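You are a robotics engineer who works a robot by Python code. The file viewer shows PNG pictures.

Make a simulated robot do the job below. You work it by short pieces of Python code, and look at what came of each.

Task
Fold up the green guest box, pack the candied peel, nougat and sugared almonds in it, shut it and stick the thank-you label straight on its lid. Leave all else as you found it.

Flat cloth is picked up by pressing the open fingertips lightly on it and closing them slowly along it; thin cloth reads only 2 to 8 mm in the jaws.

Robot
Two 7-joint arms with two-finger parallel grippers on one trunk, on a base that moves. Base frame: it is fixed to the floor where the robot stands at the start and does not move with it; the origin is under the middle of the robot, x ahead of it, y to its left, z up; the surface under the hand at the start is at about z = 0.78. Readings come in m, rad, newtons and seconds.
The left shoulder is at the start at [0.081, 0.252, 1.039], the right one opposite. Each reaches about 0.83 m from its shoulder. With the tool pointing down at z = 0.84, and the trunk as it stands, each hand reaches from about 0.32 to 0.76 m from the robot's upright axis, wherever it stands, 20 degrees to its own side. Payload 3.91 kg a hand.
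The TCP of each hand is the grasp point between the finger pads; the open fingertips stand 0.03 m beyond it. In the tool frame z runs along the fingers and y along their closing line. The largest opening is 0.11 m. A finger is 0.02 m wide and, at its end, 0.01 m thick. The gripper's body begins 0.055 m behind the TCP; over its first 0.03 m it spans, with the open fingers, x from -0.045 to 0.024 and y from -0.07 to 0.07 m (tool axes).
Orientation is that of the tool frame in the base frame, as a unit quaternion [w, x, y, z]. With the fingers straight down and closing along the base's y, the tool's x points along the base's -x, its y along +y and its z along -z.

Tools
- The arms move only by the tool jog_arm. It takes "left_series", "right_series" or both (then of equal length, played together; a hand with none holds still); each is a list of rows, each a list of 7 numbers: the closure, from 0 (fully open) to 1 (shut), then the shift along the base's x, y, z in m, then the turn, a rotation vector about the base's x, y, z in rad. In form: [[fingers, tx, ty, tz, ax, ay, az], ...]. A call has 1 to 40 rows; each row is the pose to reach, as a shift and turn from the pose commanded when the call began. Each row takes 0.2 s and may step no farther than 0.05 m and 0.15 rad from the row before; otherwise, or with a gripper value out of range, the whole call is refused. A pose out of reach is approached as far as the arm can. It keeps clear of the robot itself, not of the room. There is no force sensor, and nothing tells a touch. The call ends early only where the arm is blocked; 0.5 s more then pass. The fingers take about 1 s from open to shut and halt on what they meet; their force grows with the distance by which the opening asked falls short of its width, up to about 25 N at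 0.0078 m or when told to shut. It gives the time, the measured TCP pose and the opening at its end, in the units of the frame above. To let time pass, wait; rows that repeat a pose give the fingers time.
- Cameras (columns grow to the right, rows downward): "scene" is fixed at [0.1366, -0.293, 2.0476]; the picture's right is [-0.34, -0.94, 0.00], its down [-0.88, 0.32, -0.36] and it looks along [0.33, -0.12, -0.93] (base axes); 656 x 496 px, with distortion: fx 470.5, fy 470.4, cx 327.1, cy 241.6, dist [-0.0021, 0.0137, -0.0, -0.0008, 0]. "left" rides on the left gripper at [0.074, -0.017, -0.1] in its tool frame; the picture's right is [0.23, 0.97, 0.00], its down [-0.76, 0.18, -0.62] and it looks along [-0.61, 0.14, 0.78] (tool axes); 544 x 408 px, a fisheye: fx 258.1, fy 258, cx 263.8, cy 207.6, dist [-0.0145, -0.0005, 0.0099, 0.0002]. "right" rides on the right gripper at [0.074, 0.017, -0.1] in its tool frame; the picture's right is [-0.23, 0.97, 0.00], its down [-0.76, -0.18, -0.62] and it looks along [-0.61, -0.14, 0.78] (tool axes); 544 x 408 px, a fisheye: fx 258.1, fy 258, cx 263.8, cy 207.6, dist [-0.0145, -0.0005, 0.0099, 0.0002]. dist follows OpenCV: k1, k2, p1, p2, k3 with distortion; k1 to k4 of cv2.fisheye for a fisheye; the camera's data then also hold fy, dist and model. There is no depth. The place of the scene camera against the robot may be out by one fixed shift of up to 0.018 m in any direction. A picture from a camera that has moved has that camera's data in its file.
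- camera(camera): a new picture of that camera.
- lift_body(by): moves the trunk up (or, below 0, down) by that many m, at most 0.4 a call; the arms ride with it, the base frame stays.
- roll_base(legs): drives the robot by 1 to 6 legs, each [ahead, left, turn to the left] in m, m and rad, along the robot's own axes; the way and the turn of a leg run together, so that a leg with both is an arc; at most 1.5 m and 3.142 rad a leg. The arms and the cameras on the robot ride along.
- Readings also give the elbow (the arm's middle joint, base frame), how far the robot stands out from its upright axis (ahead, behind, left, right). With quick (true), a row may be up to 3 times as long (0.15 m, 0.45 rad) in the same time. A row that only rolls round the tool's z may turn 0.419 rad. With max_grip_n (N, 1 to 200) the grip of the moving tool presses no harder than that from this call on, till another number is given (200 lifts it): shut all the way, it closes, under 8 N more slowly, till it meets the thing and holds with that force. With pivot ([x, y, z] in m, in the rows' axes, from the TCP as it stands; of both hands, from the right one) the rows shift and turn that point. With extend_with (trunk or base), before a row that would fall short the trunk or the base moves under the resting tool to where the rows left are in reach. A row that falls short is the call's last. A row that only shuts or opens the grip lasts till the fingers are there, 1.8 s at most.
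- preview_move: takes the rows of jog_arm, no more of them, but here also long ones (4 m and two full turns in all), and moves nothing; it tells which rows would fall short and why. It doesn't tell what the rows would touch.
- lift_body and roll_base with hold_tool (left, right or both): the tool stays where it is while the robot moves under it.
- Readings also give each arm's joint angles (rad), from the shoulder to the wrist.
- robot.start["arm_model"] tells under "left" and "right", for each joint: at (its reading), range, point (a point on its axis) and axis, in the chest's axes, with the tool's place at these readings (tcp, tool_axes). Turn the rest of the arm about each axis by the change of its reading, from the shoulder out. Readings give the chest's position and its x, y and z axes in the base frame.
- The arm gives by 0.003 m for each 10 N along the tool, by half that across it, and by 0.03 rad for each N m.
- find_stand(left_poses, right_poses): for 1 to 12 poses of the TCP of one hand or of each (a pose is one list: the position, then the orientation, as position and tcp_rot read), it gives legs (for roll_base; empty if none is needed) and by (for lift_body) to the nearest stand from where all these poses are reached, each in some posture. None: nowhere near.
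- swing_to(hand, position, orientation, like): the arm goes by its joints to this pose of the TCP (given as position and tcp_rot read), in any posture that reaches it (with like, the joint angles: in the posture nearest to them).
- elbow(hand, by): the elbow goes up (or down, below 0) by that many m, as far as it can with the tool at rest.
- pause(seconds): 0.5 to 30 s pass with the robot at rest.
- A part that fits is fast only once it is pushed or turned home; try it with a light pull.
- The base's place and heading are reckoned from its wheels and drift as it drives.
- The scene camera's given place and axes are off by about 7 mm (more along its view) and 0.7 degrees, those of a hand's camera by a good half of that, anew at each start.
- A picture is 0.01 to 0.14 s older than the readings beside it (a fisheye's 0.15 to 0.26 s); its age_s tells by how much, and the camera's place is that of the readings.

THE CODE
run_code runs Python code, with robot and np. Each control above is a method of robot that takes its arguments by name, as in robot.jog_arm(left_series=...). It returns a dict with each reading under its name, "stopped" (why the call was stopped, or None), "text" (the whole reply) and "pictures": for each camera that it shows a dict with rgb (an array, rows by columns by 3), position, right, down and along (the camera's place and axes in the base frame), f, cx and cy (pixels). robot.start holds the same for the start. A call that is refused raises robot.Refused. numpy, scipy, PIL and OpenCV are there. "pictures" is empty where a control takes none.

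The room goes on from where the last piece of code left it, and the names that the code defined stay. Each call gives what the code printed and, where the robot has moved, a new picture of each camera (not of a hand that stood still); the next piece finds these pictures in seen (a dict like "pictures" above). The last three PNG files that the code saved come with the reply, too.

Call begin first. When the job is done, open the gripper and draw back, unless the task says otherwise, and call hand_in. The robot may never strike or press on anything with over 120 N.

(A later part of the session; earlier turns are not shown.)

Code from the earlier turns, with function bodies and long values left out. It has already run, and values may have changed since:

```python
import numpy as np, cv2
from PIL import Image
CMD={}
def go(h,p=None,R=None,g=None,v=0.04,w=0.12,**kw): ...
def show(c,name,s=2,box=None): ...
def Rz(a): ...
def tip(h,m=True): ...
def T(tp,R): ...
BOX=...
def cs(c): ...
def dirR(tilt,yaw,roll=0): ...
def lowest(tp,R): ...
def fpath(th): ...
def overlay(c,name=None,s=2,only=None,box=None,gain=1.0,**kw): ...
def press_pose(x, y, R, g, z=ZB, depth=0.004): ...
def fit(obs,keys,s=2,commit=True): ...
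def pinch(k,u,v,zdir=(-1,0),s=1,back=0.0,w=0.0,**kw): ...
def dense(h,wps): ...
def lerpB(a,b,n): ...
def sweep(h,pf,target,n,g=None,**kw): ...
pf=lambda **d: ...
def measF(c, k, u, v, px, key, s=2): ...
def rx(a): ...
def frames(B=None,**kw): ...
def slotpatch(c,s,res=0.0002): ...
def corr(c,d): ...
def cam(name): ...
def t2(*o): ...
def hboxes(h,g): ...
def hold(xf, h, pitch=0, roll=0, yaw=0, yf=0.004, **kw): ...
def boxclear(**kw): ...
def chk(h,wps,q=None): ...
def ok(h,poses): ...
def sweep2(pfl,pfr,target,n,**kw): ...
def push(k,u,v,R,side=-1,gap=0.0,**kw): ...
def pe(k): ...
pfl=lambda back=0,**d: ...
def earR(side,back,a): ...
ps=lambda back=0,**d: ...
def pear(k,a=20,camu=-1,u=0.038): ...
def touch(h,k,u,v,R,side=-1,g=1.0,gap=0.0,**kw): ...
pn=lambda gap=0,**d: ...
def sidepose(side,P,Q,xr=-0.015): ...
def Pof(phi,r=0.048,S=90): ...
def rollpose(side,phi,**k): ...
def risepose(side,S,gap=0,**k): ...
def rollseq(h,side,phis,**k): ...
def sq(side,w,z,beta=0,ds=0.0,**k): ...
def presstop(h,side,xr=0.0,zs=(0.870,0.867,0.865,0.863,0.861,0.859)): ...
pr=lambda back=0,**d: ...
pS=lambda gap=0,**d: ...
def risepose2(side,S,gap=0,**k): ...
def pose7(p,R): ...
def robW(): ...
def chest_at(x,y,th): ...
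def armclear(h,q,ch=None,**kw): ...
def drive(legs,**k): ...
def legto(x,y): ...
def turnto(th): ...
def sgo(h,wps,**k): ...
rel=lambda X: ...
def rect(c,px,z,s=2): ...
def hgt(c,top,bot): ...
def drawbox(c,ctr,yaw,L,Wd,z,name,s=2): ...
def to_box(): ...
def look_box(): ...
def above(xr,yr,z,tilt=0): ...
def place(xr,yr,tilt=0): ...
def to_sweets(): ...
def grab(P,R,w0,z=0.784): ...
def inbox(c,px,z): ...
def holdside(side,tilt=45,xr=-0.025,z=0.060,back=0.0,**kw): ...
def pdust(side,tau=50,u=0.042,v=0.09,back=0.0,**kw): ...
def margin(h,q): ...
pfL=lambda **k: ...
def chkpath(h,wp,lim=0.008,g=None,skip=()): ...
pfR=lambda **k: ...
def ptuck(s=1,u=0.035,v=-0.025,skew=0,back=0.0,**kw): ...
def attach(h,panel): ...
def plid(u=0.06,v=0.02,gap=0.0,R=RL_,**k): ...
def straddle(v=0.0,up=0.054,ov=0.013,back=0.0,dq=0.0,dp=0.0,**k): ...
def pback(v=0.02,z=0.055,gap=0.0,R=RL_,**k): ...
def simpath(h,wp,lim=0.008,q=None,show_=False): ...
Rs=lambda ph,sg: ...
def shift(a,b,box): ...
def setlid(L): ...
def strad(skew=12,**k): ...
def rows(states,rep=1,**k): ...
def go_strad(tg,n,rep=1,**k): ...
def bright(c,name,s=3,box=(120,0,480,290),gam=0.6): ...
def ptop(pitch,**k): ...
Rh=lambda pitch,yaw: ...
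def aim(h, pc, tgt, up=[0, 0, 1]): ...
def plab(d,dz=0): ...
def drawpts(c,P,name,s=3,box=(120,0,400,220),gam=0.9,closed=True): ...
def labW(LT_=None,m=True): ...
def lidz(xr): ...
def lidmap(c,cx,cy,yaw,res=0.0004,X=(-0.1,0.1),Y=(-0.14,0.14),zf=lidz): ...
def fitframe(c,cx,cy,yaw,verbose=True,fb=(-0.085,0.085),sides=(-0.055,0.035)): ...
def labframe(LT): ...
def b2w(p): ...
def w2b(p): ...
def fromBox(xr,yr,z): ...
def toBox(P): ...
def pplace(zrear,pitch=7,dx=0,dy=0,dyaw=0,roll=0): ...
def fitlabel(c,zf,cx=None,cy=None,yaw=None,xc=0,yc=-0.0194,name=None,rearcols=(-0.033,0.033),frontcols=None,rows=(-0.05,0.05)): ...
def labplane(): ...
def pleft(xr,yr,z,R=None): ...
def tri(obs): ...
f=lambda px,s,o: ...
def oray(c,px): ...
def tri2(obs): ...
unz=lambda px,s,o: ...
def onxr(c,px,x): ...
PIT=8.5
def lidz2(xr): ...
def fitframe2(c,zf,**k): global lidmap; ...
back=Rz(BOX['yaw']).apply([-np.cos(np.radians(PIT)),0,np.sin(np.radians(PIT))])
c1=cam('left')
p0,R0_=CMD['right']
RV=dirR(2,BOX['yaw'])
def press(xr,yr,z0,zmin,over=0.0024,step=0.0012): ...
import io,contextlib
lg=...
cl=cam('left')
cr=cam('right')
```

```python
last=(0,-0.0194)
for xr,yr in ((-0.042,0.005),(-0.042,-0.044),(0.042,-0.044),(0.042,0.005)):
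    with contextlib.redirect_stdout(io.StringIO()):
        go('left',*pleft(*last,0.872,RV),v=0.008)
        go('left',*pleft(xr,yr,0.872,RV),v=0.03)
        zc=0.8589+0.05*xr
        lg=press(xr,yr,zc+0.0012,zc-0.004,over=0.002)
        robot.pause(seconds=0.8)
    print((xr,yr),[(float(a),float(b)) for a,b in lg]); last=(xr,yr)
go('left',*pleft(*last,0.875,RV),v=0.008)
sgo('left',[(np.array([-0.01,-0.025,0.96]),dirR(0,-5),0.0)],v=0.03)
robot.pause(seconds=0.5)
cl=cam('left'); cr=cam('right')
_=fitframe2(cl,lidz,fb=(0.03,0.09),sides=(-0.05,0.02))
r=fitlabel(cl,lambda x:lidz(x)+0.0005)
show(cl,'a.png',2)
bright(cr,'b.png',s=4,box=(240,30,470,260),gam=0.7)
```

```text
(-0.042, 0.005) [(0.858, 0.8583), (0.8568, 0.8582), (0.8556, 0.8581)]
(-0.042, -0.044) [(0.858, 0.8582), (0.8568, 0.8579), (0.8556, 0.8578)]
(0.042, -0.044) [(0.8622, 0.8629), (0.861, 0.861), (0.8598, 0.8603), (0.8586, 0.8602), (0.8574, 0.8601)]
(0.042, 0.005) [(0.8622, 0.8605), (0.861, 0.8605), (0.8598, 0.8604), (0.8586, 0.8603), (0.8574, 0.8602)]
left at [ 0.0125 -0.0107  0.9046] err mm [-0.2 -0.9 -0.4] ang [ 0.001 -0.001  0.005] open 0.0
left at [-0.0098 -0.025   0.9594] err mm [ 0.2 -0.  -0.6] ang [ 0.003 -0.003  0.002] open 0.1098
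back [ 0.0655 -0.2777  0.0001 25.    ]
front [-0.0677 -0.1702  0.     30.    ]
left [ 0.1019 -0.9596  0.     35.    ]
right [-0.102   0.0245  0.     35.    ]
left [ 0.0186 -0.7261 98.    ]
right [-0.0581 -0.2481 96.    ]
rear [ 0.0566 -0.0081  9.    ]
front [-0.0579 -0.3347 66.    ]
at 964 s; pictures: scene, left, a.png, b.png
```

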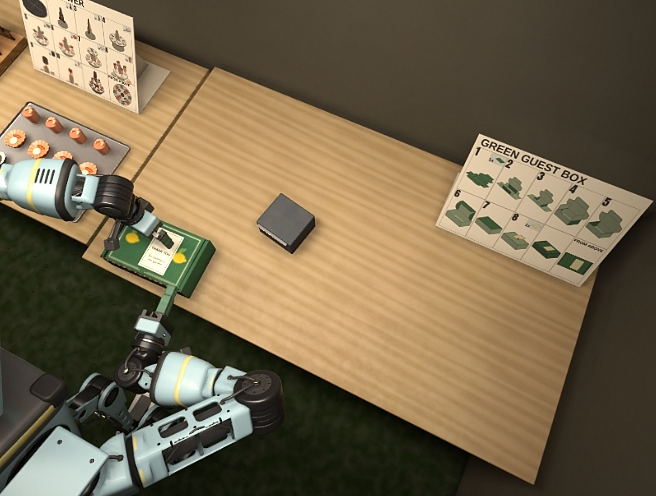

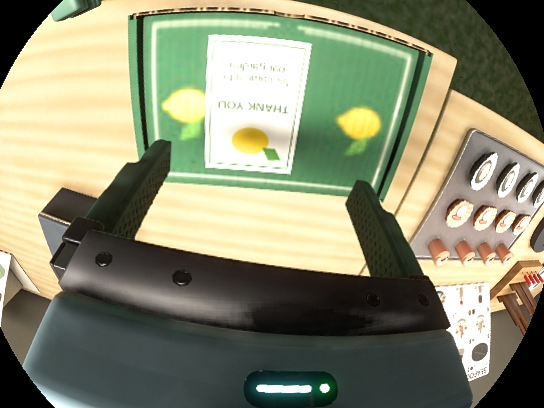

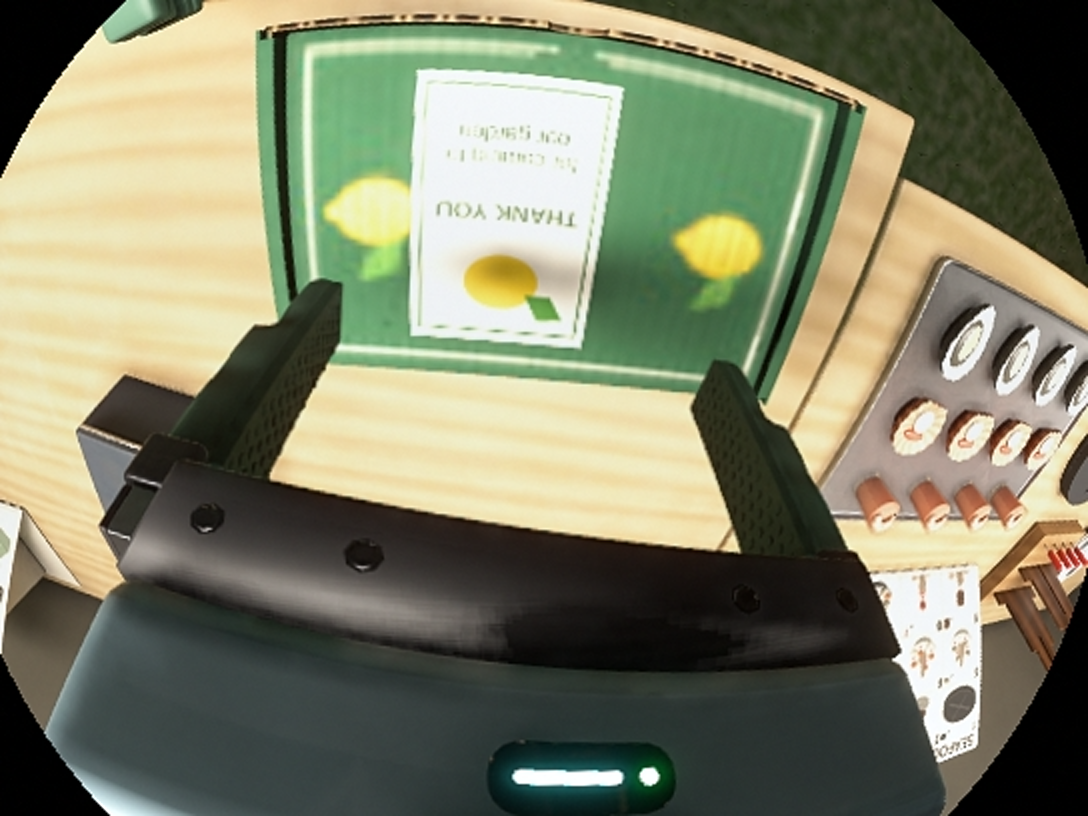

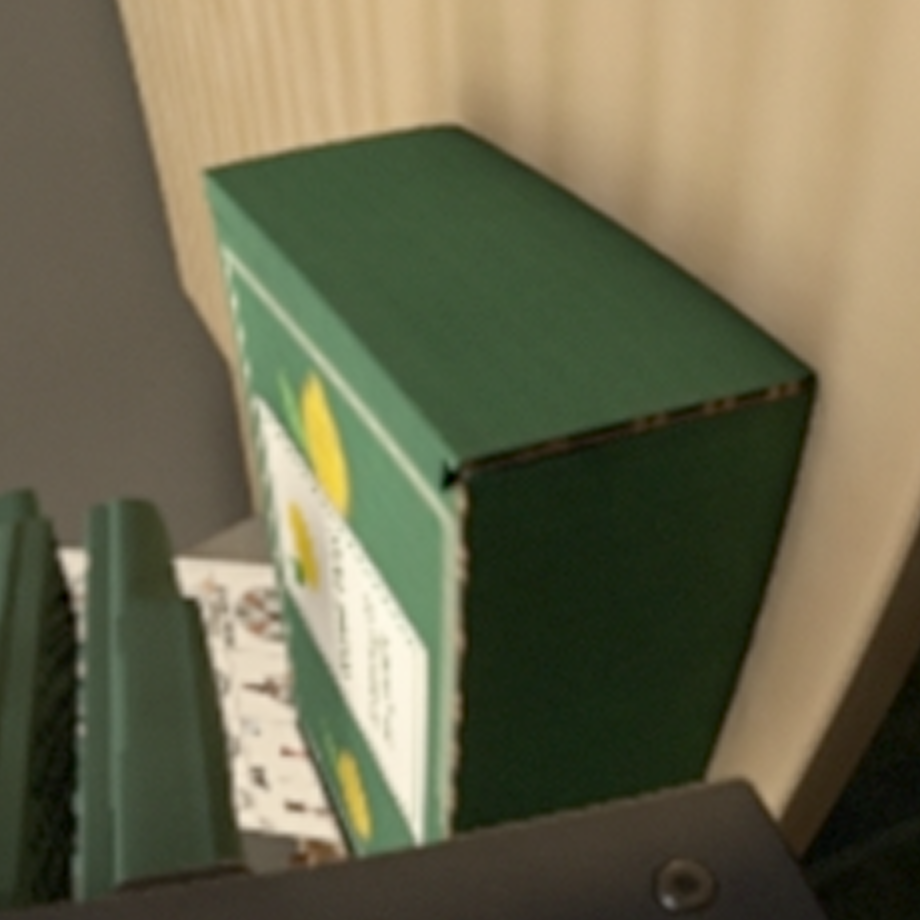

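```python
BOX.update(x=-0.0286,y=-0.0166,yaw=2.25)
Rs=Rh(12,BOX['yaw']+10)
pS=lambda gap,z=0.848:(T(fromBox(-0.078-0.002-gap,-0.028,z),Rs),Rs)
wps=[((-0.155,-0.13,0.92),Rs,1.0),(*pS(0.018,0.895),1.0),(*pS(0.018),1.0),(*pS(0.004),1.0)]
simpath('right',wps,lim=0.006)
print(ok('right',[(np.array(a),b) for a,b,_ in wps]))
```

```text
[-0.143 -0.14   0.923] [ 1.34  0.75 -1.75  2.48 -0.65 -1.55 -0.01] 0.001 {}
[-0.155 -0.13   0.92 ] [ 1.08  0.71 -1.52  2.48 -0.7  -1.5  -0.21] 0.004 {}
[-0.155 -0.105  0.914] [ 0.9   0.6  -1.35  2.45 -0.71 -1.43 -0.36] 0.0 {}
[-0.14  -0.054  0.854] [ 0.53  0.34 -1.06  2.18 -0.88 -1.08 -0.52] 0.0 {'F': (1.6, 'tip-'), 'lid': (5.3, 'tip-'), 'tuck': (5.3, 'tip-')}
worst joint margin 0.03
True
at 964 s; pictures: scene
```

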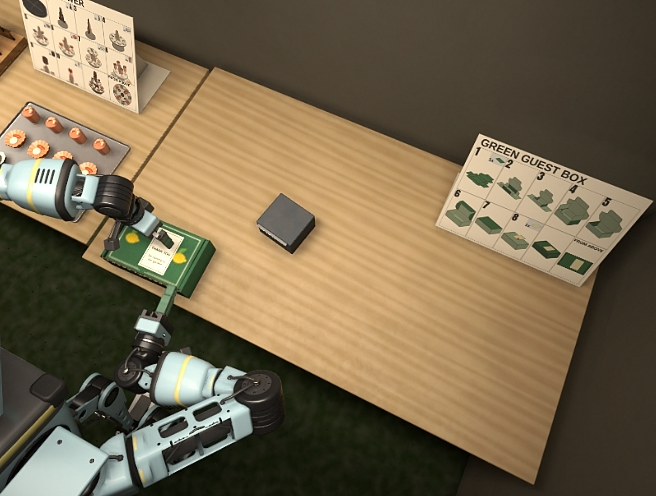

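```python
wps=[((-0.132,-0.075,0.915),Rs,1.0),(*pS(0.016,0.885),1.0),(*pS(0.016),1.0),(*pS(0.004),1.0)]
simpath('right',wps,lim=0.004)
sgo('right',wps[:3],v=0.025)
go('right',*pS(0.004),v=0.008)
robot.pause(seconds=0.5)
cl=cam('left'); cr=cam('right')
o,xs,ys=lidmap(cl,BOX['x'],BOX['y'],BOX['yaw'],res=0.0002,X=(-0.115,-0.04),Y=(-0.09,0.05),zf=lambda x:0*x+0.859); Image.fromarray(o).save('a.png')
bright(cr,'b.png',s=4,box=(160,30,390,260),gam=0.5)
print(toBox(tip('right')))
```

```text
[-0.14  -0.054  0.854] [ 0.54  0.34 -1.07  2.18 -0.88 -1.08 -0.52] 0.0 {'F': (1.6, 'tip-')}
worst joint margin 0.08
right at [-0.1525 -0.0562  0.8527] err mm [-0.4 -1.6 -1.5] ang [0.003 0.003 0.003] open 0.0
right at [-0.1399 -0.0558  0.8533] err mm [ 0.2 -1.7 -0.9] ang [0.004 0.006 0.003] open 0.0
[[-0.0839 -0.0296  0.8469]]
at 967 s; pictures: scene, right, a.png, b.png
```

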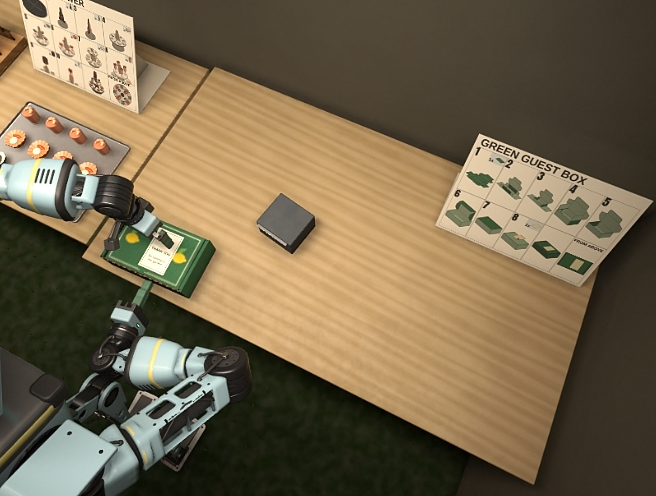

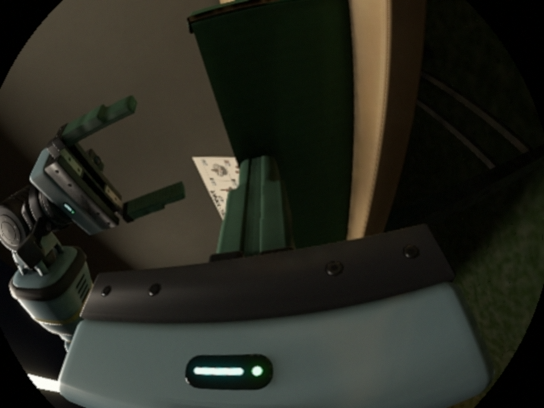

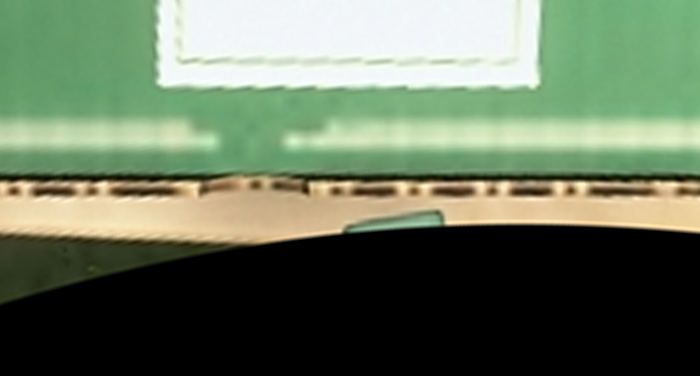

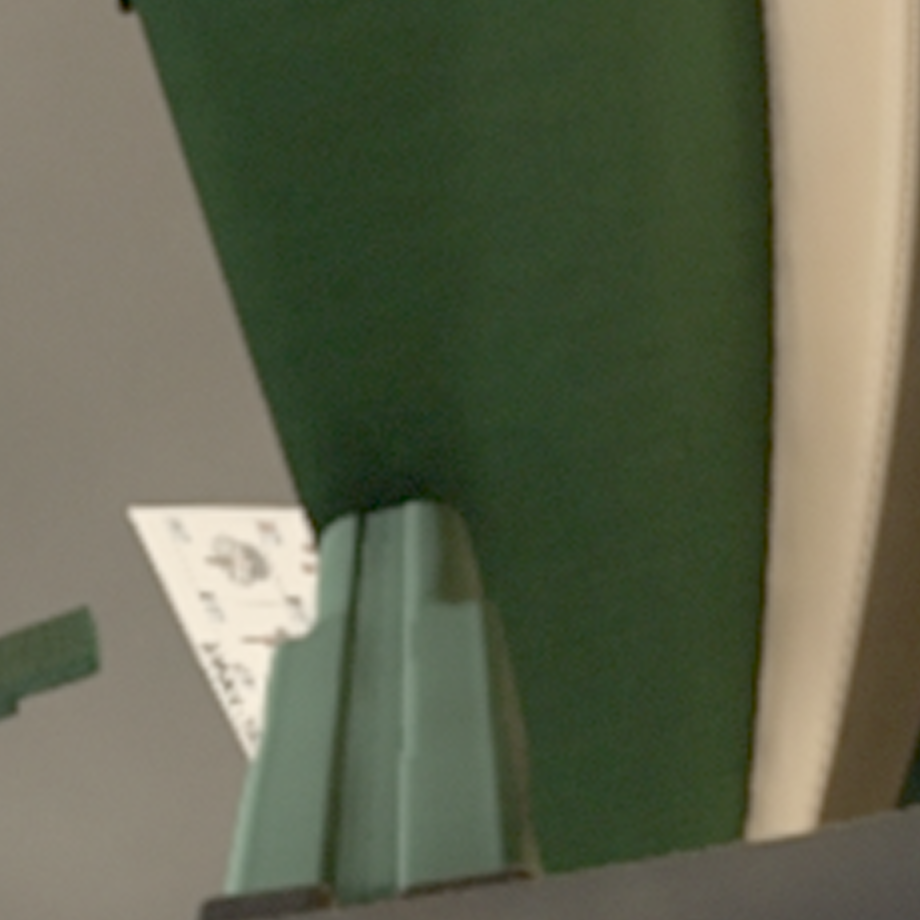

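```python
go('right',*pS(0.0008),v=0.004)
with contextlib.redirect_stdout(io.StringIO()):
    sgo('left',[(*pleft(0.025,-0.033,0.885,RV),1.0)],v=0.03)
    robot.pause(seconds=0.6)
    lg=press(0.025,-0.033,0.8615,0.857,over=0.0012,step=0.0008)
print(lg)
cA1=cam('left'); print(toBox(tip('left')).round(4),toBox(tip('right')).round(4))
zc=tip('left',False)[2]
go('left',*pleft(0.0205,-0.033,zc-0.0002,RV),v=0.002)
robot.pause(seconds=0.5)
cA2=cam('left'); print(toBox(tip('left')).round(4),toBox(tip('right')).round(4))
ims=[]
for c_ in (cA1,cA2):
    _=fitframe2(c_,lidz,fb=(0.025,0.09),sides=(-0.05,0.02))
    r=fitlabel(c_,lambda x:lidz(x)+0.0005,rows=(-0.05,0.02))
    ims.append(lidmap(c_,BOX['x'],BOX['y'],BOX['yaw'],res=0.0003,X=(-0.1,0.08),Y=(-0.1,0.06))[0])
Image.fromarray(np.hstack(ims)).save('a.png')
```

```text
right at [-0.138  -0.0543  0.8534] err mm [-1.1 -0.3 -0.8] ang [0.004 0.006 0.003] open 0.0
[(0.8615, np.float64(0.8611)), (0.8607, np.float64(0.8608)), (0.8599, np.float64(0.8603)), (0.8591, np.float64(0.86)), (0.8583, np.float64(0.86))]
[[ 0.0242 -0.0335  0.86  ]] [[-0.082  -0.0281  0.8472]]
left at [-0.0068 -0.0504  0.8903] err mm [ 1.1 -1.6  2.2] ang [ 0.002 -0.003  0.005] open 0.0
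[[ 0.0216 -0.0345  0.8603]] [[-0.082  -0.0281  0.8471]]
back [ 0.0699 -0.0215  0.     33.    ]
front [-0.0641  0.0868  0.0001 33.    ]
left [ 0.1032 -1.1067  0.     35.    ]
right [-0.1019  0.2797  0.     35.    ]
left [ 0.0194 -0.7404 70.    ]
right [-0.0575  0.1098 64.    ]
rear [ 0.0609 -0.1587 19.    ]
back [ 0.0685 -0.0975  0.     33.    ]
front [-0.0655 -0.0357  0.     33.    ]
left [ 0.1032 -1.3555  0.     35.    ]
right [-0.1022  0.1657  0.     35.    ]
left [ 0.0193 -0.9943 70.    ]
right [-0.0578 -0.0613 66.    ]
rear [ 0.0592 -0.1605 17.    ]
at 974 s; pictures: scene, left, a.png
```

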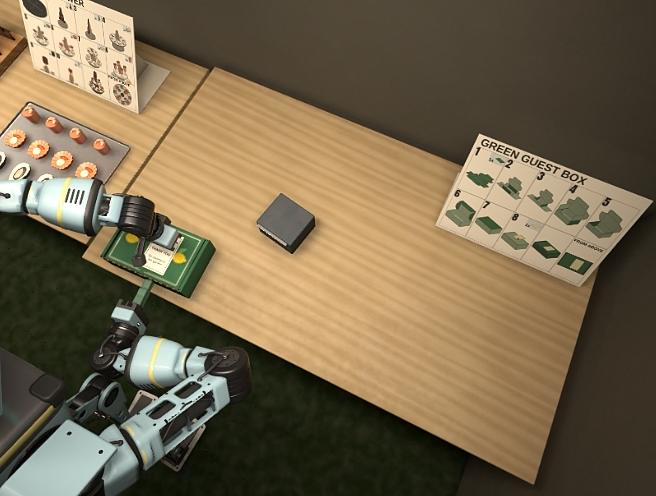

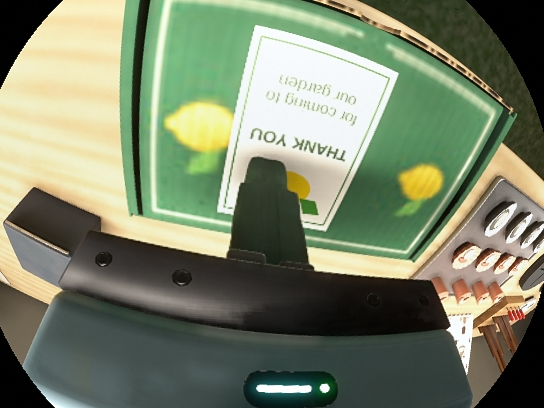

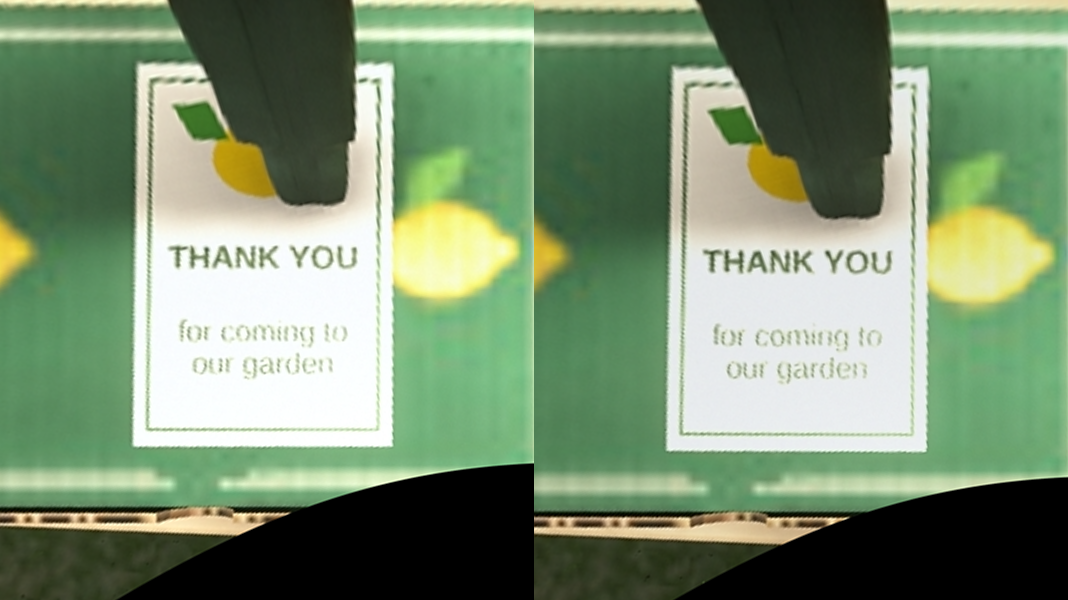

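```python
go('left',*pleft(0.0205,-0.033,0.875,RV),v=0.008)
go('right',*pS(0.016),v=0.01)
wps=[(*pS(0.016,0.885),1.0),((-0.13,-0.075,0.925),Rs,1.0),((-0.11,-0.20,0.96),Rh(20,15),1.0)]
simpath('right',wps,lim=0.006)
sgo('right',wps,v=0.03)
sgo('left',[(np.array([-0.005,-0.02,0.985]),dirR(0,-5),0.0)],v=0.03)
go('right',g=0.0)
robot.pause(seconds=3)
cl=cam('left'); cr=cam('right')
_=fitframe2(cl,lidz,fb=(0.03,0.09),sides=(-0.05,0.02))
r=fitlabel(cl,lambda x:lidz(x)+0.0005)
o=lidmap(cl,BOX['x'],BOX['y'],BOX['yaw'],res=0.0003)[0]; Image.fromarray(o).save('a.png')
show(cr,'b.png',2)
```

```text
left at [-0.0076 -0.0495  0.9047] err mm [ 0.3 -0.7 -0.3] ang [ 0.001  0.001 -0.001] open 0.0
right at [-0.1542 -0.0539  0.8538] err mm [-2.1  0.7 -0.4] ang [0.004 0.006 0.003] open 0.0
[-0.122 -0.125  0.939] [ 0.68  0.52 -0.91  2.48 -0.46 -1.26 -0.71] 0.0 {}
[-0.118 -0.15   0.946] [ 0.64  0.56 -0.82  2.48 -0.4  -1.2  -0.72] 0.01 {}
[-0.114 -0.175  0.953] [ 0.62  0.63 -0.72  2.48 -0.29 -1.12 -0.73] 0.019 {}
[-0.11 -0.2   0.96] [ 0.61  0.74 -0.61  2.48 -0.11 -1.03 -0.74] 0.025 {}
worst joint margin 0.03
right hand would fall short: row 3 (row 3: joint 4 at its end (1 is at the shoulder); short by 0.064 m and 0.07 rad; the last pose is in reach with the trunk moved by 0.05 m; with extend_with the robot looks for a place from which the rows are in reach)
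Traceback (most recent call last):
  File "code224", line 5, in <module>
    sgo('right',wps,v=0.03)
    ~~~^^^^^^^^^^^^^^^^^^^^
  File "code120", line 5, in sgo
    if not ok(h,full): raise RuntimeError('preview failed')
                       ^^^^^^^^^^^^^^^^^^^^^^^^^^^^^^^^^^^^
RuntimeError: preview failed
at 976 s; pictures: scene, right, left
```

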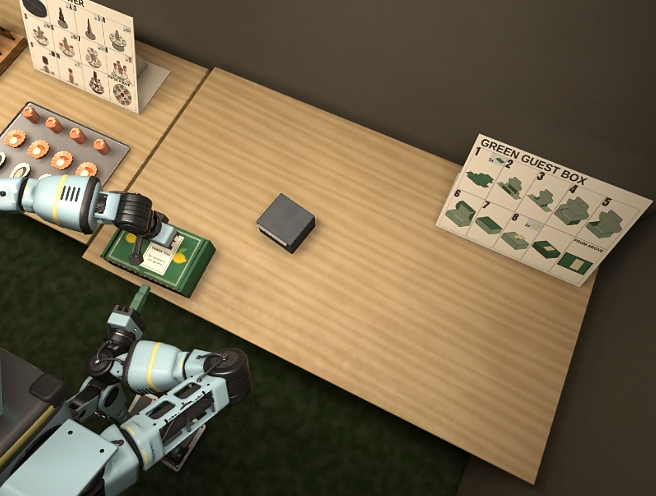

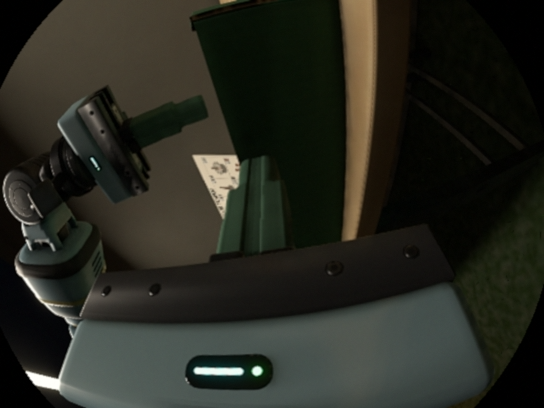

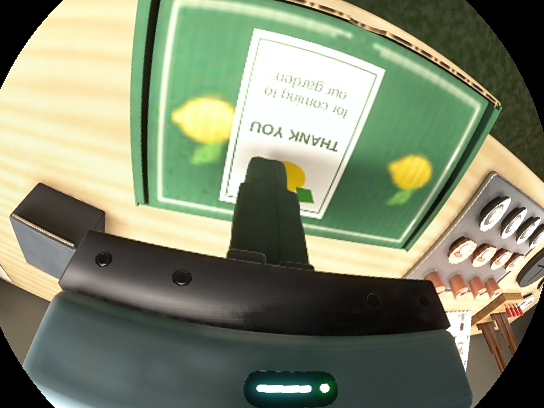

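```python
wps=[(*pS(0.016,0.885),1.0),((-0.13,-0.075,0.915),Rs,1.0),((-0.11,-0.15,0.925),Rh(8.5,12),1.0),((-0.05,-0.24,0.945),Rh(8.5,8),1.0)]
simpath('right',wps,lim=0.006)
sgo('right',wps,v=0.03)
sgo('left',[(np.array([-0.005,-0.02,0.985]),dirR(0,-5),0.0)],v=0.03)
go('right',g=0.0)
robot.pause(seconds=3)
cl=cam('left'); cr=cam('right')
_=fitframe2(cl,lidz,fb=(0.03,0.09),sides=(-0.05,0.02))
r=fitlabel(cl,lambda x:lidz(x)+0.0005)
o=lidmap(cl,BOX['x'],BOX['y'],BOX['yaw'],res=0.0003)[0]; Image.fromarray(o).save('a.png')
show(cr,'b.png',2)
```

```text
worst joint margin 0.09
right at [-0.0509 -0.2409  0.9449] err mm [-0.9 -0.9 -0.1] ang [0.004 0.003 0.005] open 0.0
left at [-0.006  -0.0199  0.9844] err mm [-1.   0.1 -0.6] ang [ 0.    -0.006  0.004] open 0.1078
right at [-0.0504 -0.2405  0.9451] err mm [-0.4 -0.5  0.1] ang [0.004 0.003 0.005] open 0.1096
back [ 0.0669 -0.0247  0.     30.    ]
front [-0.0659  0.0685  0.     30.    ]
left [ 0.1009 -0.5885  0.     35.    ]
right [-0.1022  0.2367  0.     35.    ]
left [  0.0181  -0.396  100.    ]
right [-0.0585  0.0652 83.    ]
rear [ 0.0579 -0.0198 66.    ]
front [-0.0564  0.1666 36.    ]
at 984 s; pictures: scene, right, left, a.png, b.png
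```

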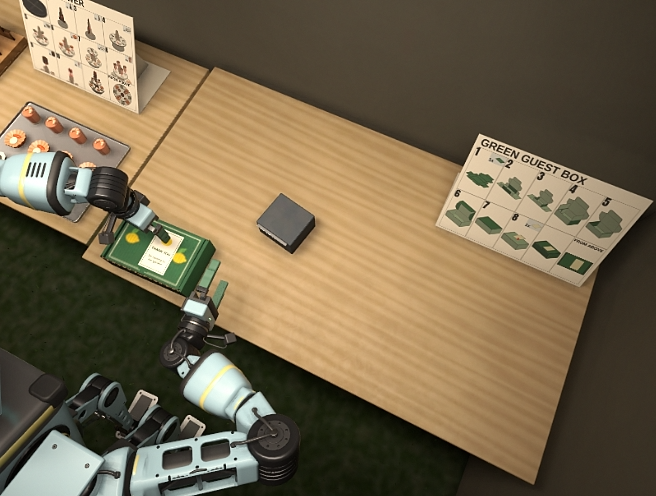

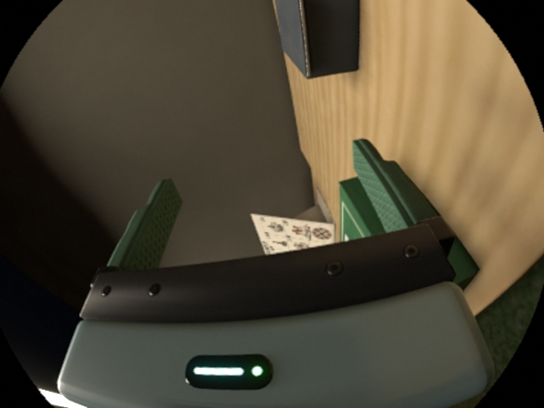

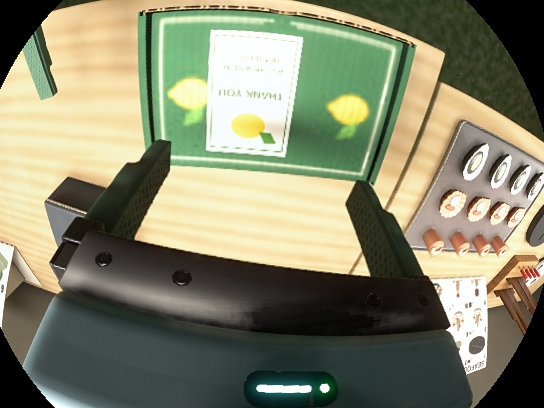

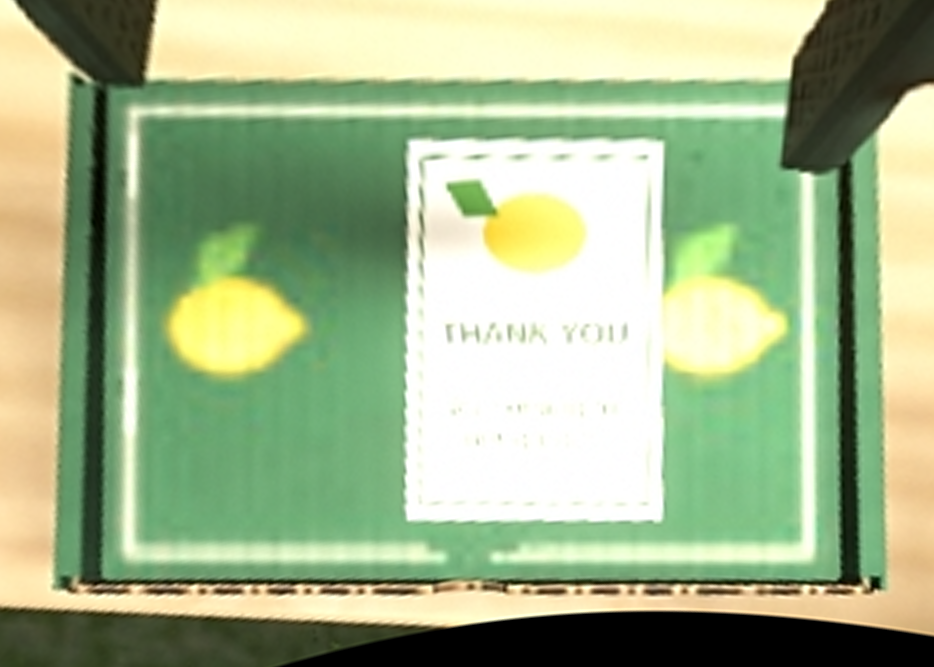

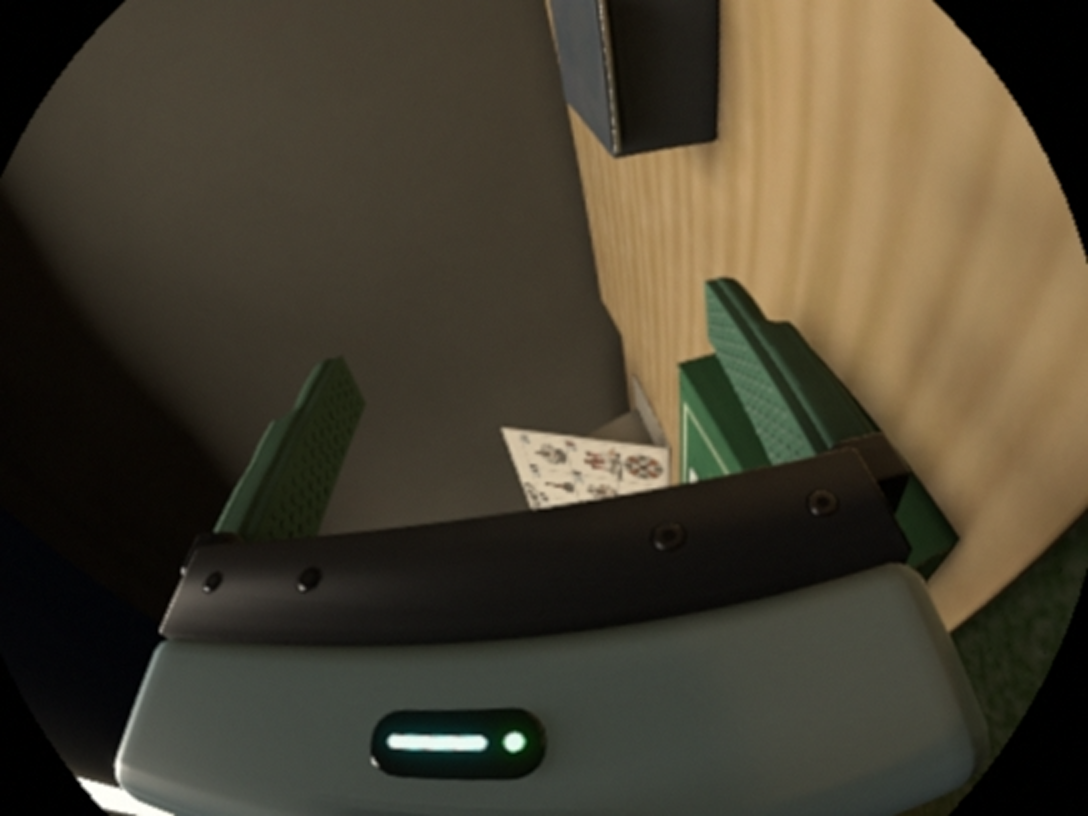

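```python
wl=[(np.array([0.0,0.02,1.04]),dirR(10,-5),0.0),(np.array([0.0,0.10,1.08]),dirR(25,-5),0.0)]
simpath('left',wl,lim=0.01)
wr=[(np.array([-0.02,-0.30,0.98]),Rh(8.5,5),0.0),(np.array([0.0,-0.36,1.03]),Rh(8.5,0),0.0)]
simpath('right',wr,lim=0.01)
sgo('left',wl,v=0.04); sgo('right',wr,v=0.04)
robot.pause(seconds=8)
cs=cam('scene'); cl=cam('left')
s0=robot.start['pictures']['scene']['rgb']
Image.fromarray(np.hstack([s0,cs['rgb']])).save('a.png')
bright(cs,'b.png',s=6,box=(80,180,330,310),gam=0.9)
show(cl,'c.png',2)
```

```text
worst joint margin 0.49
worst joint margin 0.17
left at [-0.0004  0.0997  1.0794] err mm [-0.4 -0.3 -0.6] ang [ 0.001 -0.004  0.001] open 0.11
right at [-0.     -0.3613  1.0315] err mm [-0.  -1.3  1.5] ang [0.005 0.005 0.003] open 0.1096
at 995 s; pictures: scene, right, left, a.png, b.png, c.png
```

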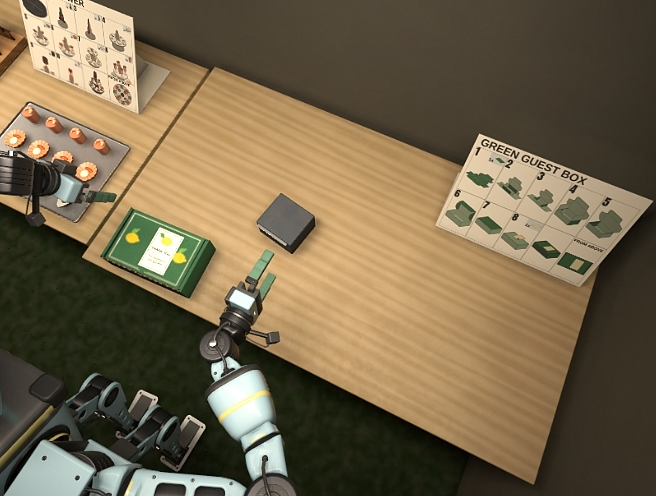

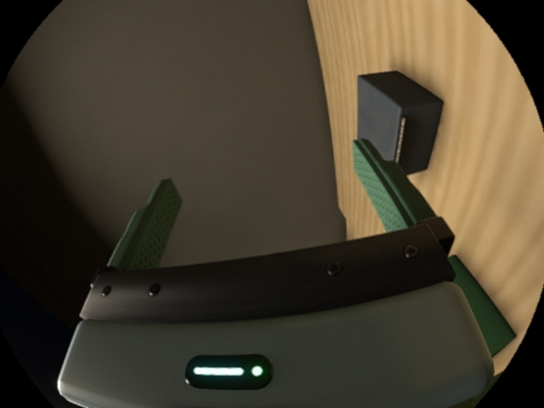

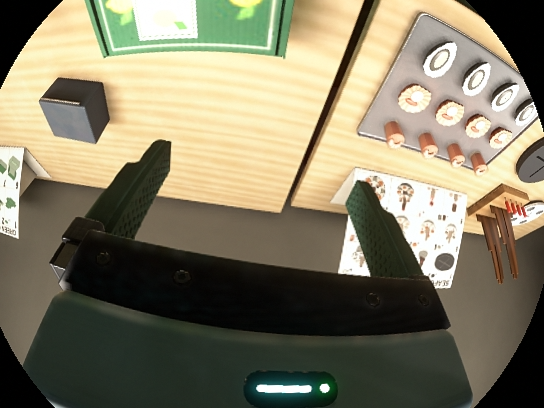

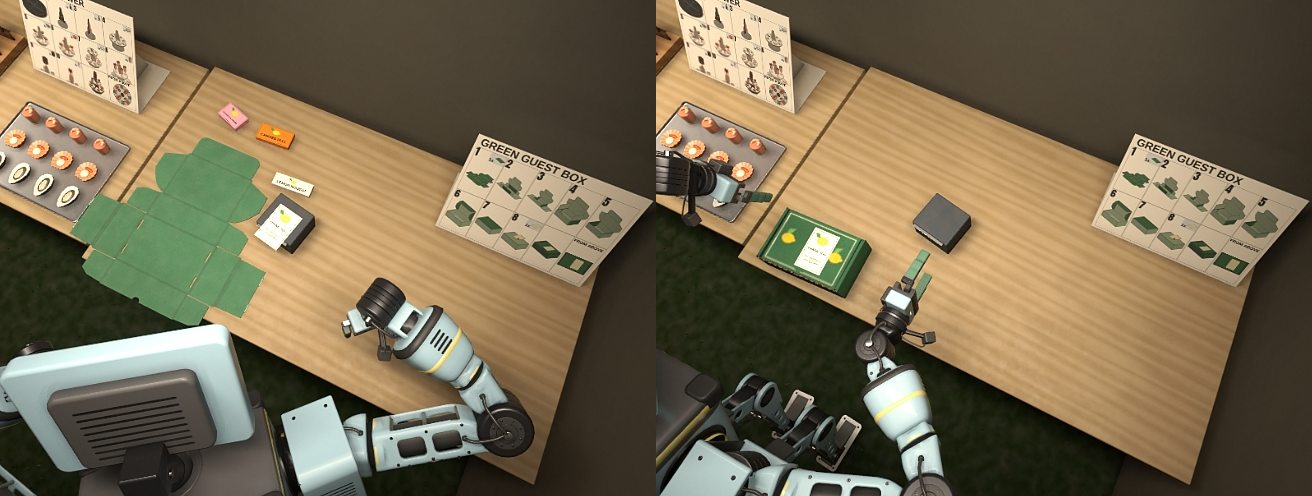

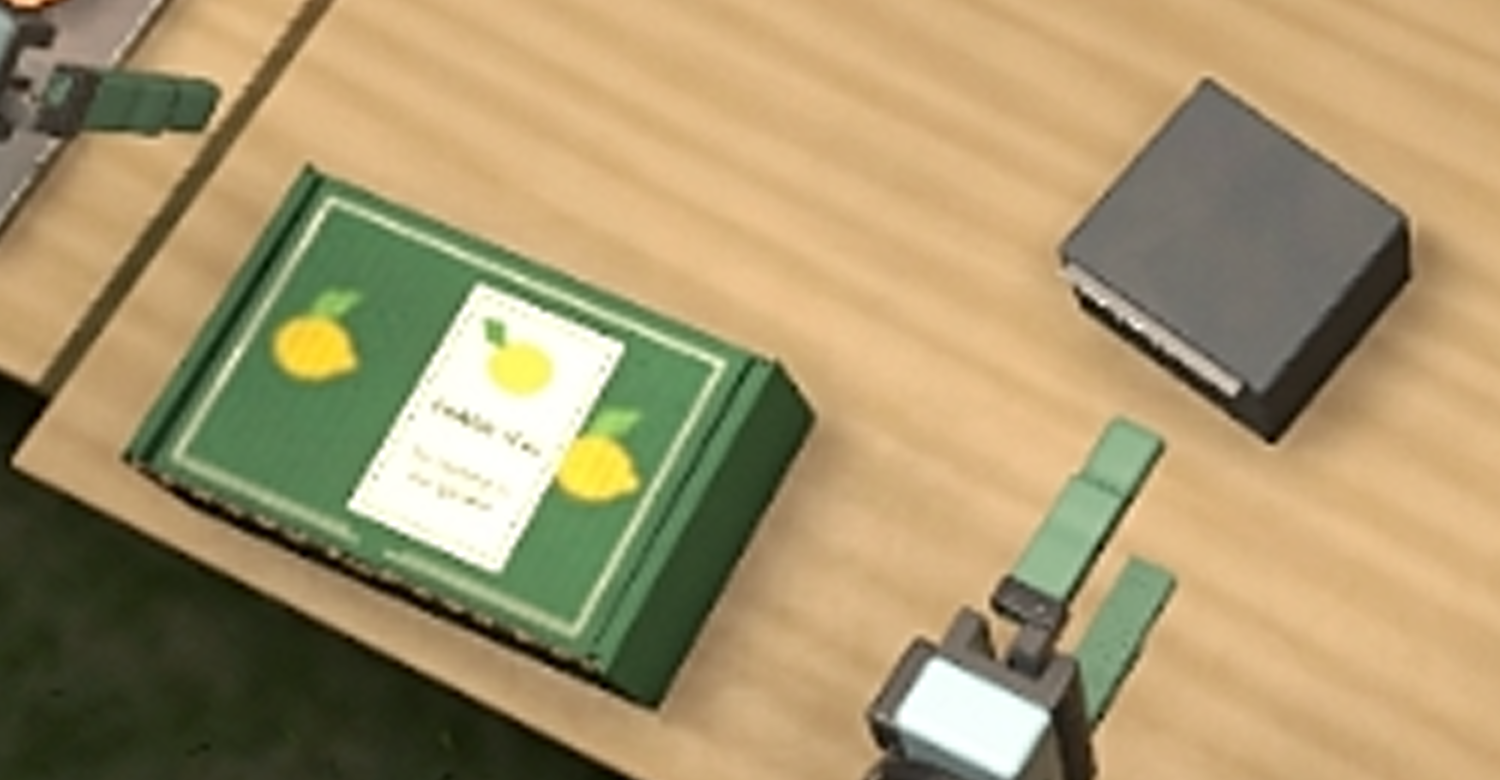

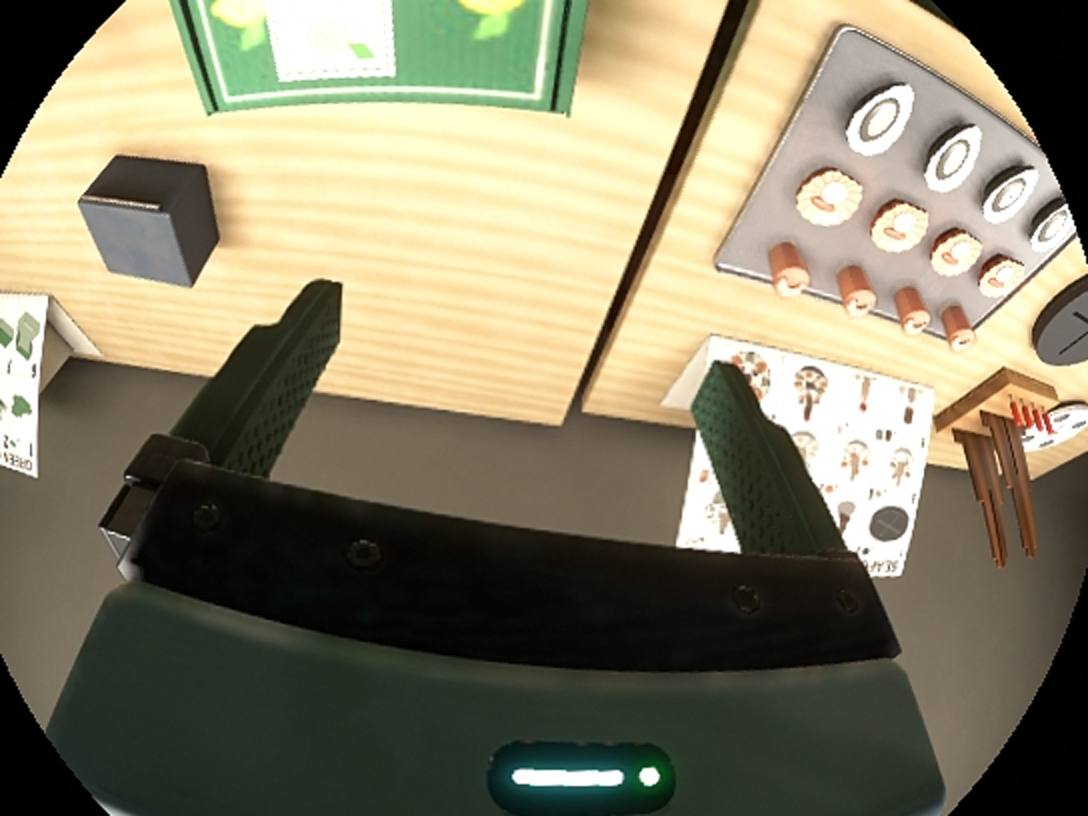

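Request:
hand_in()

```text
Handed in.
```

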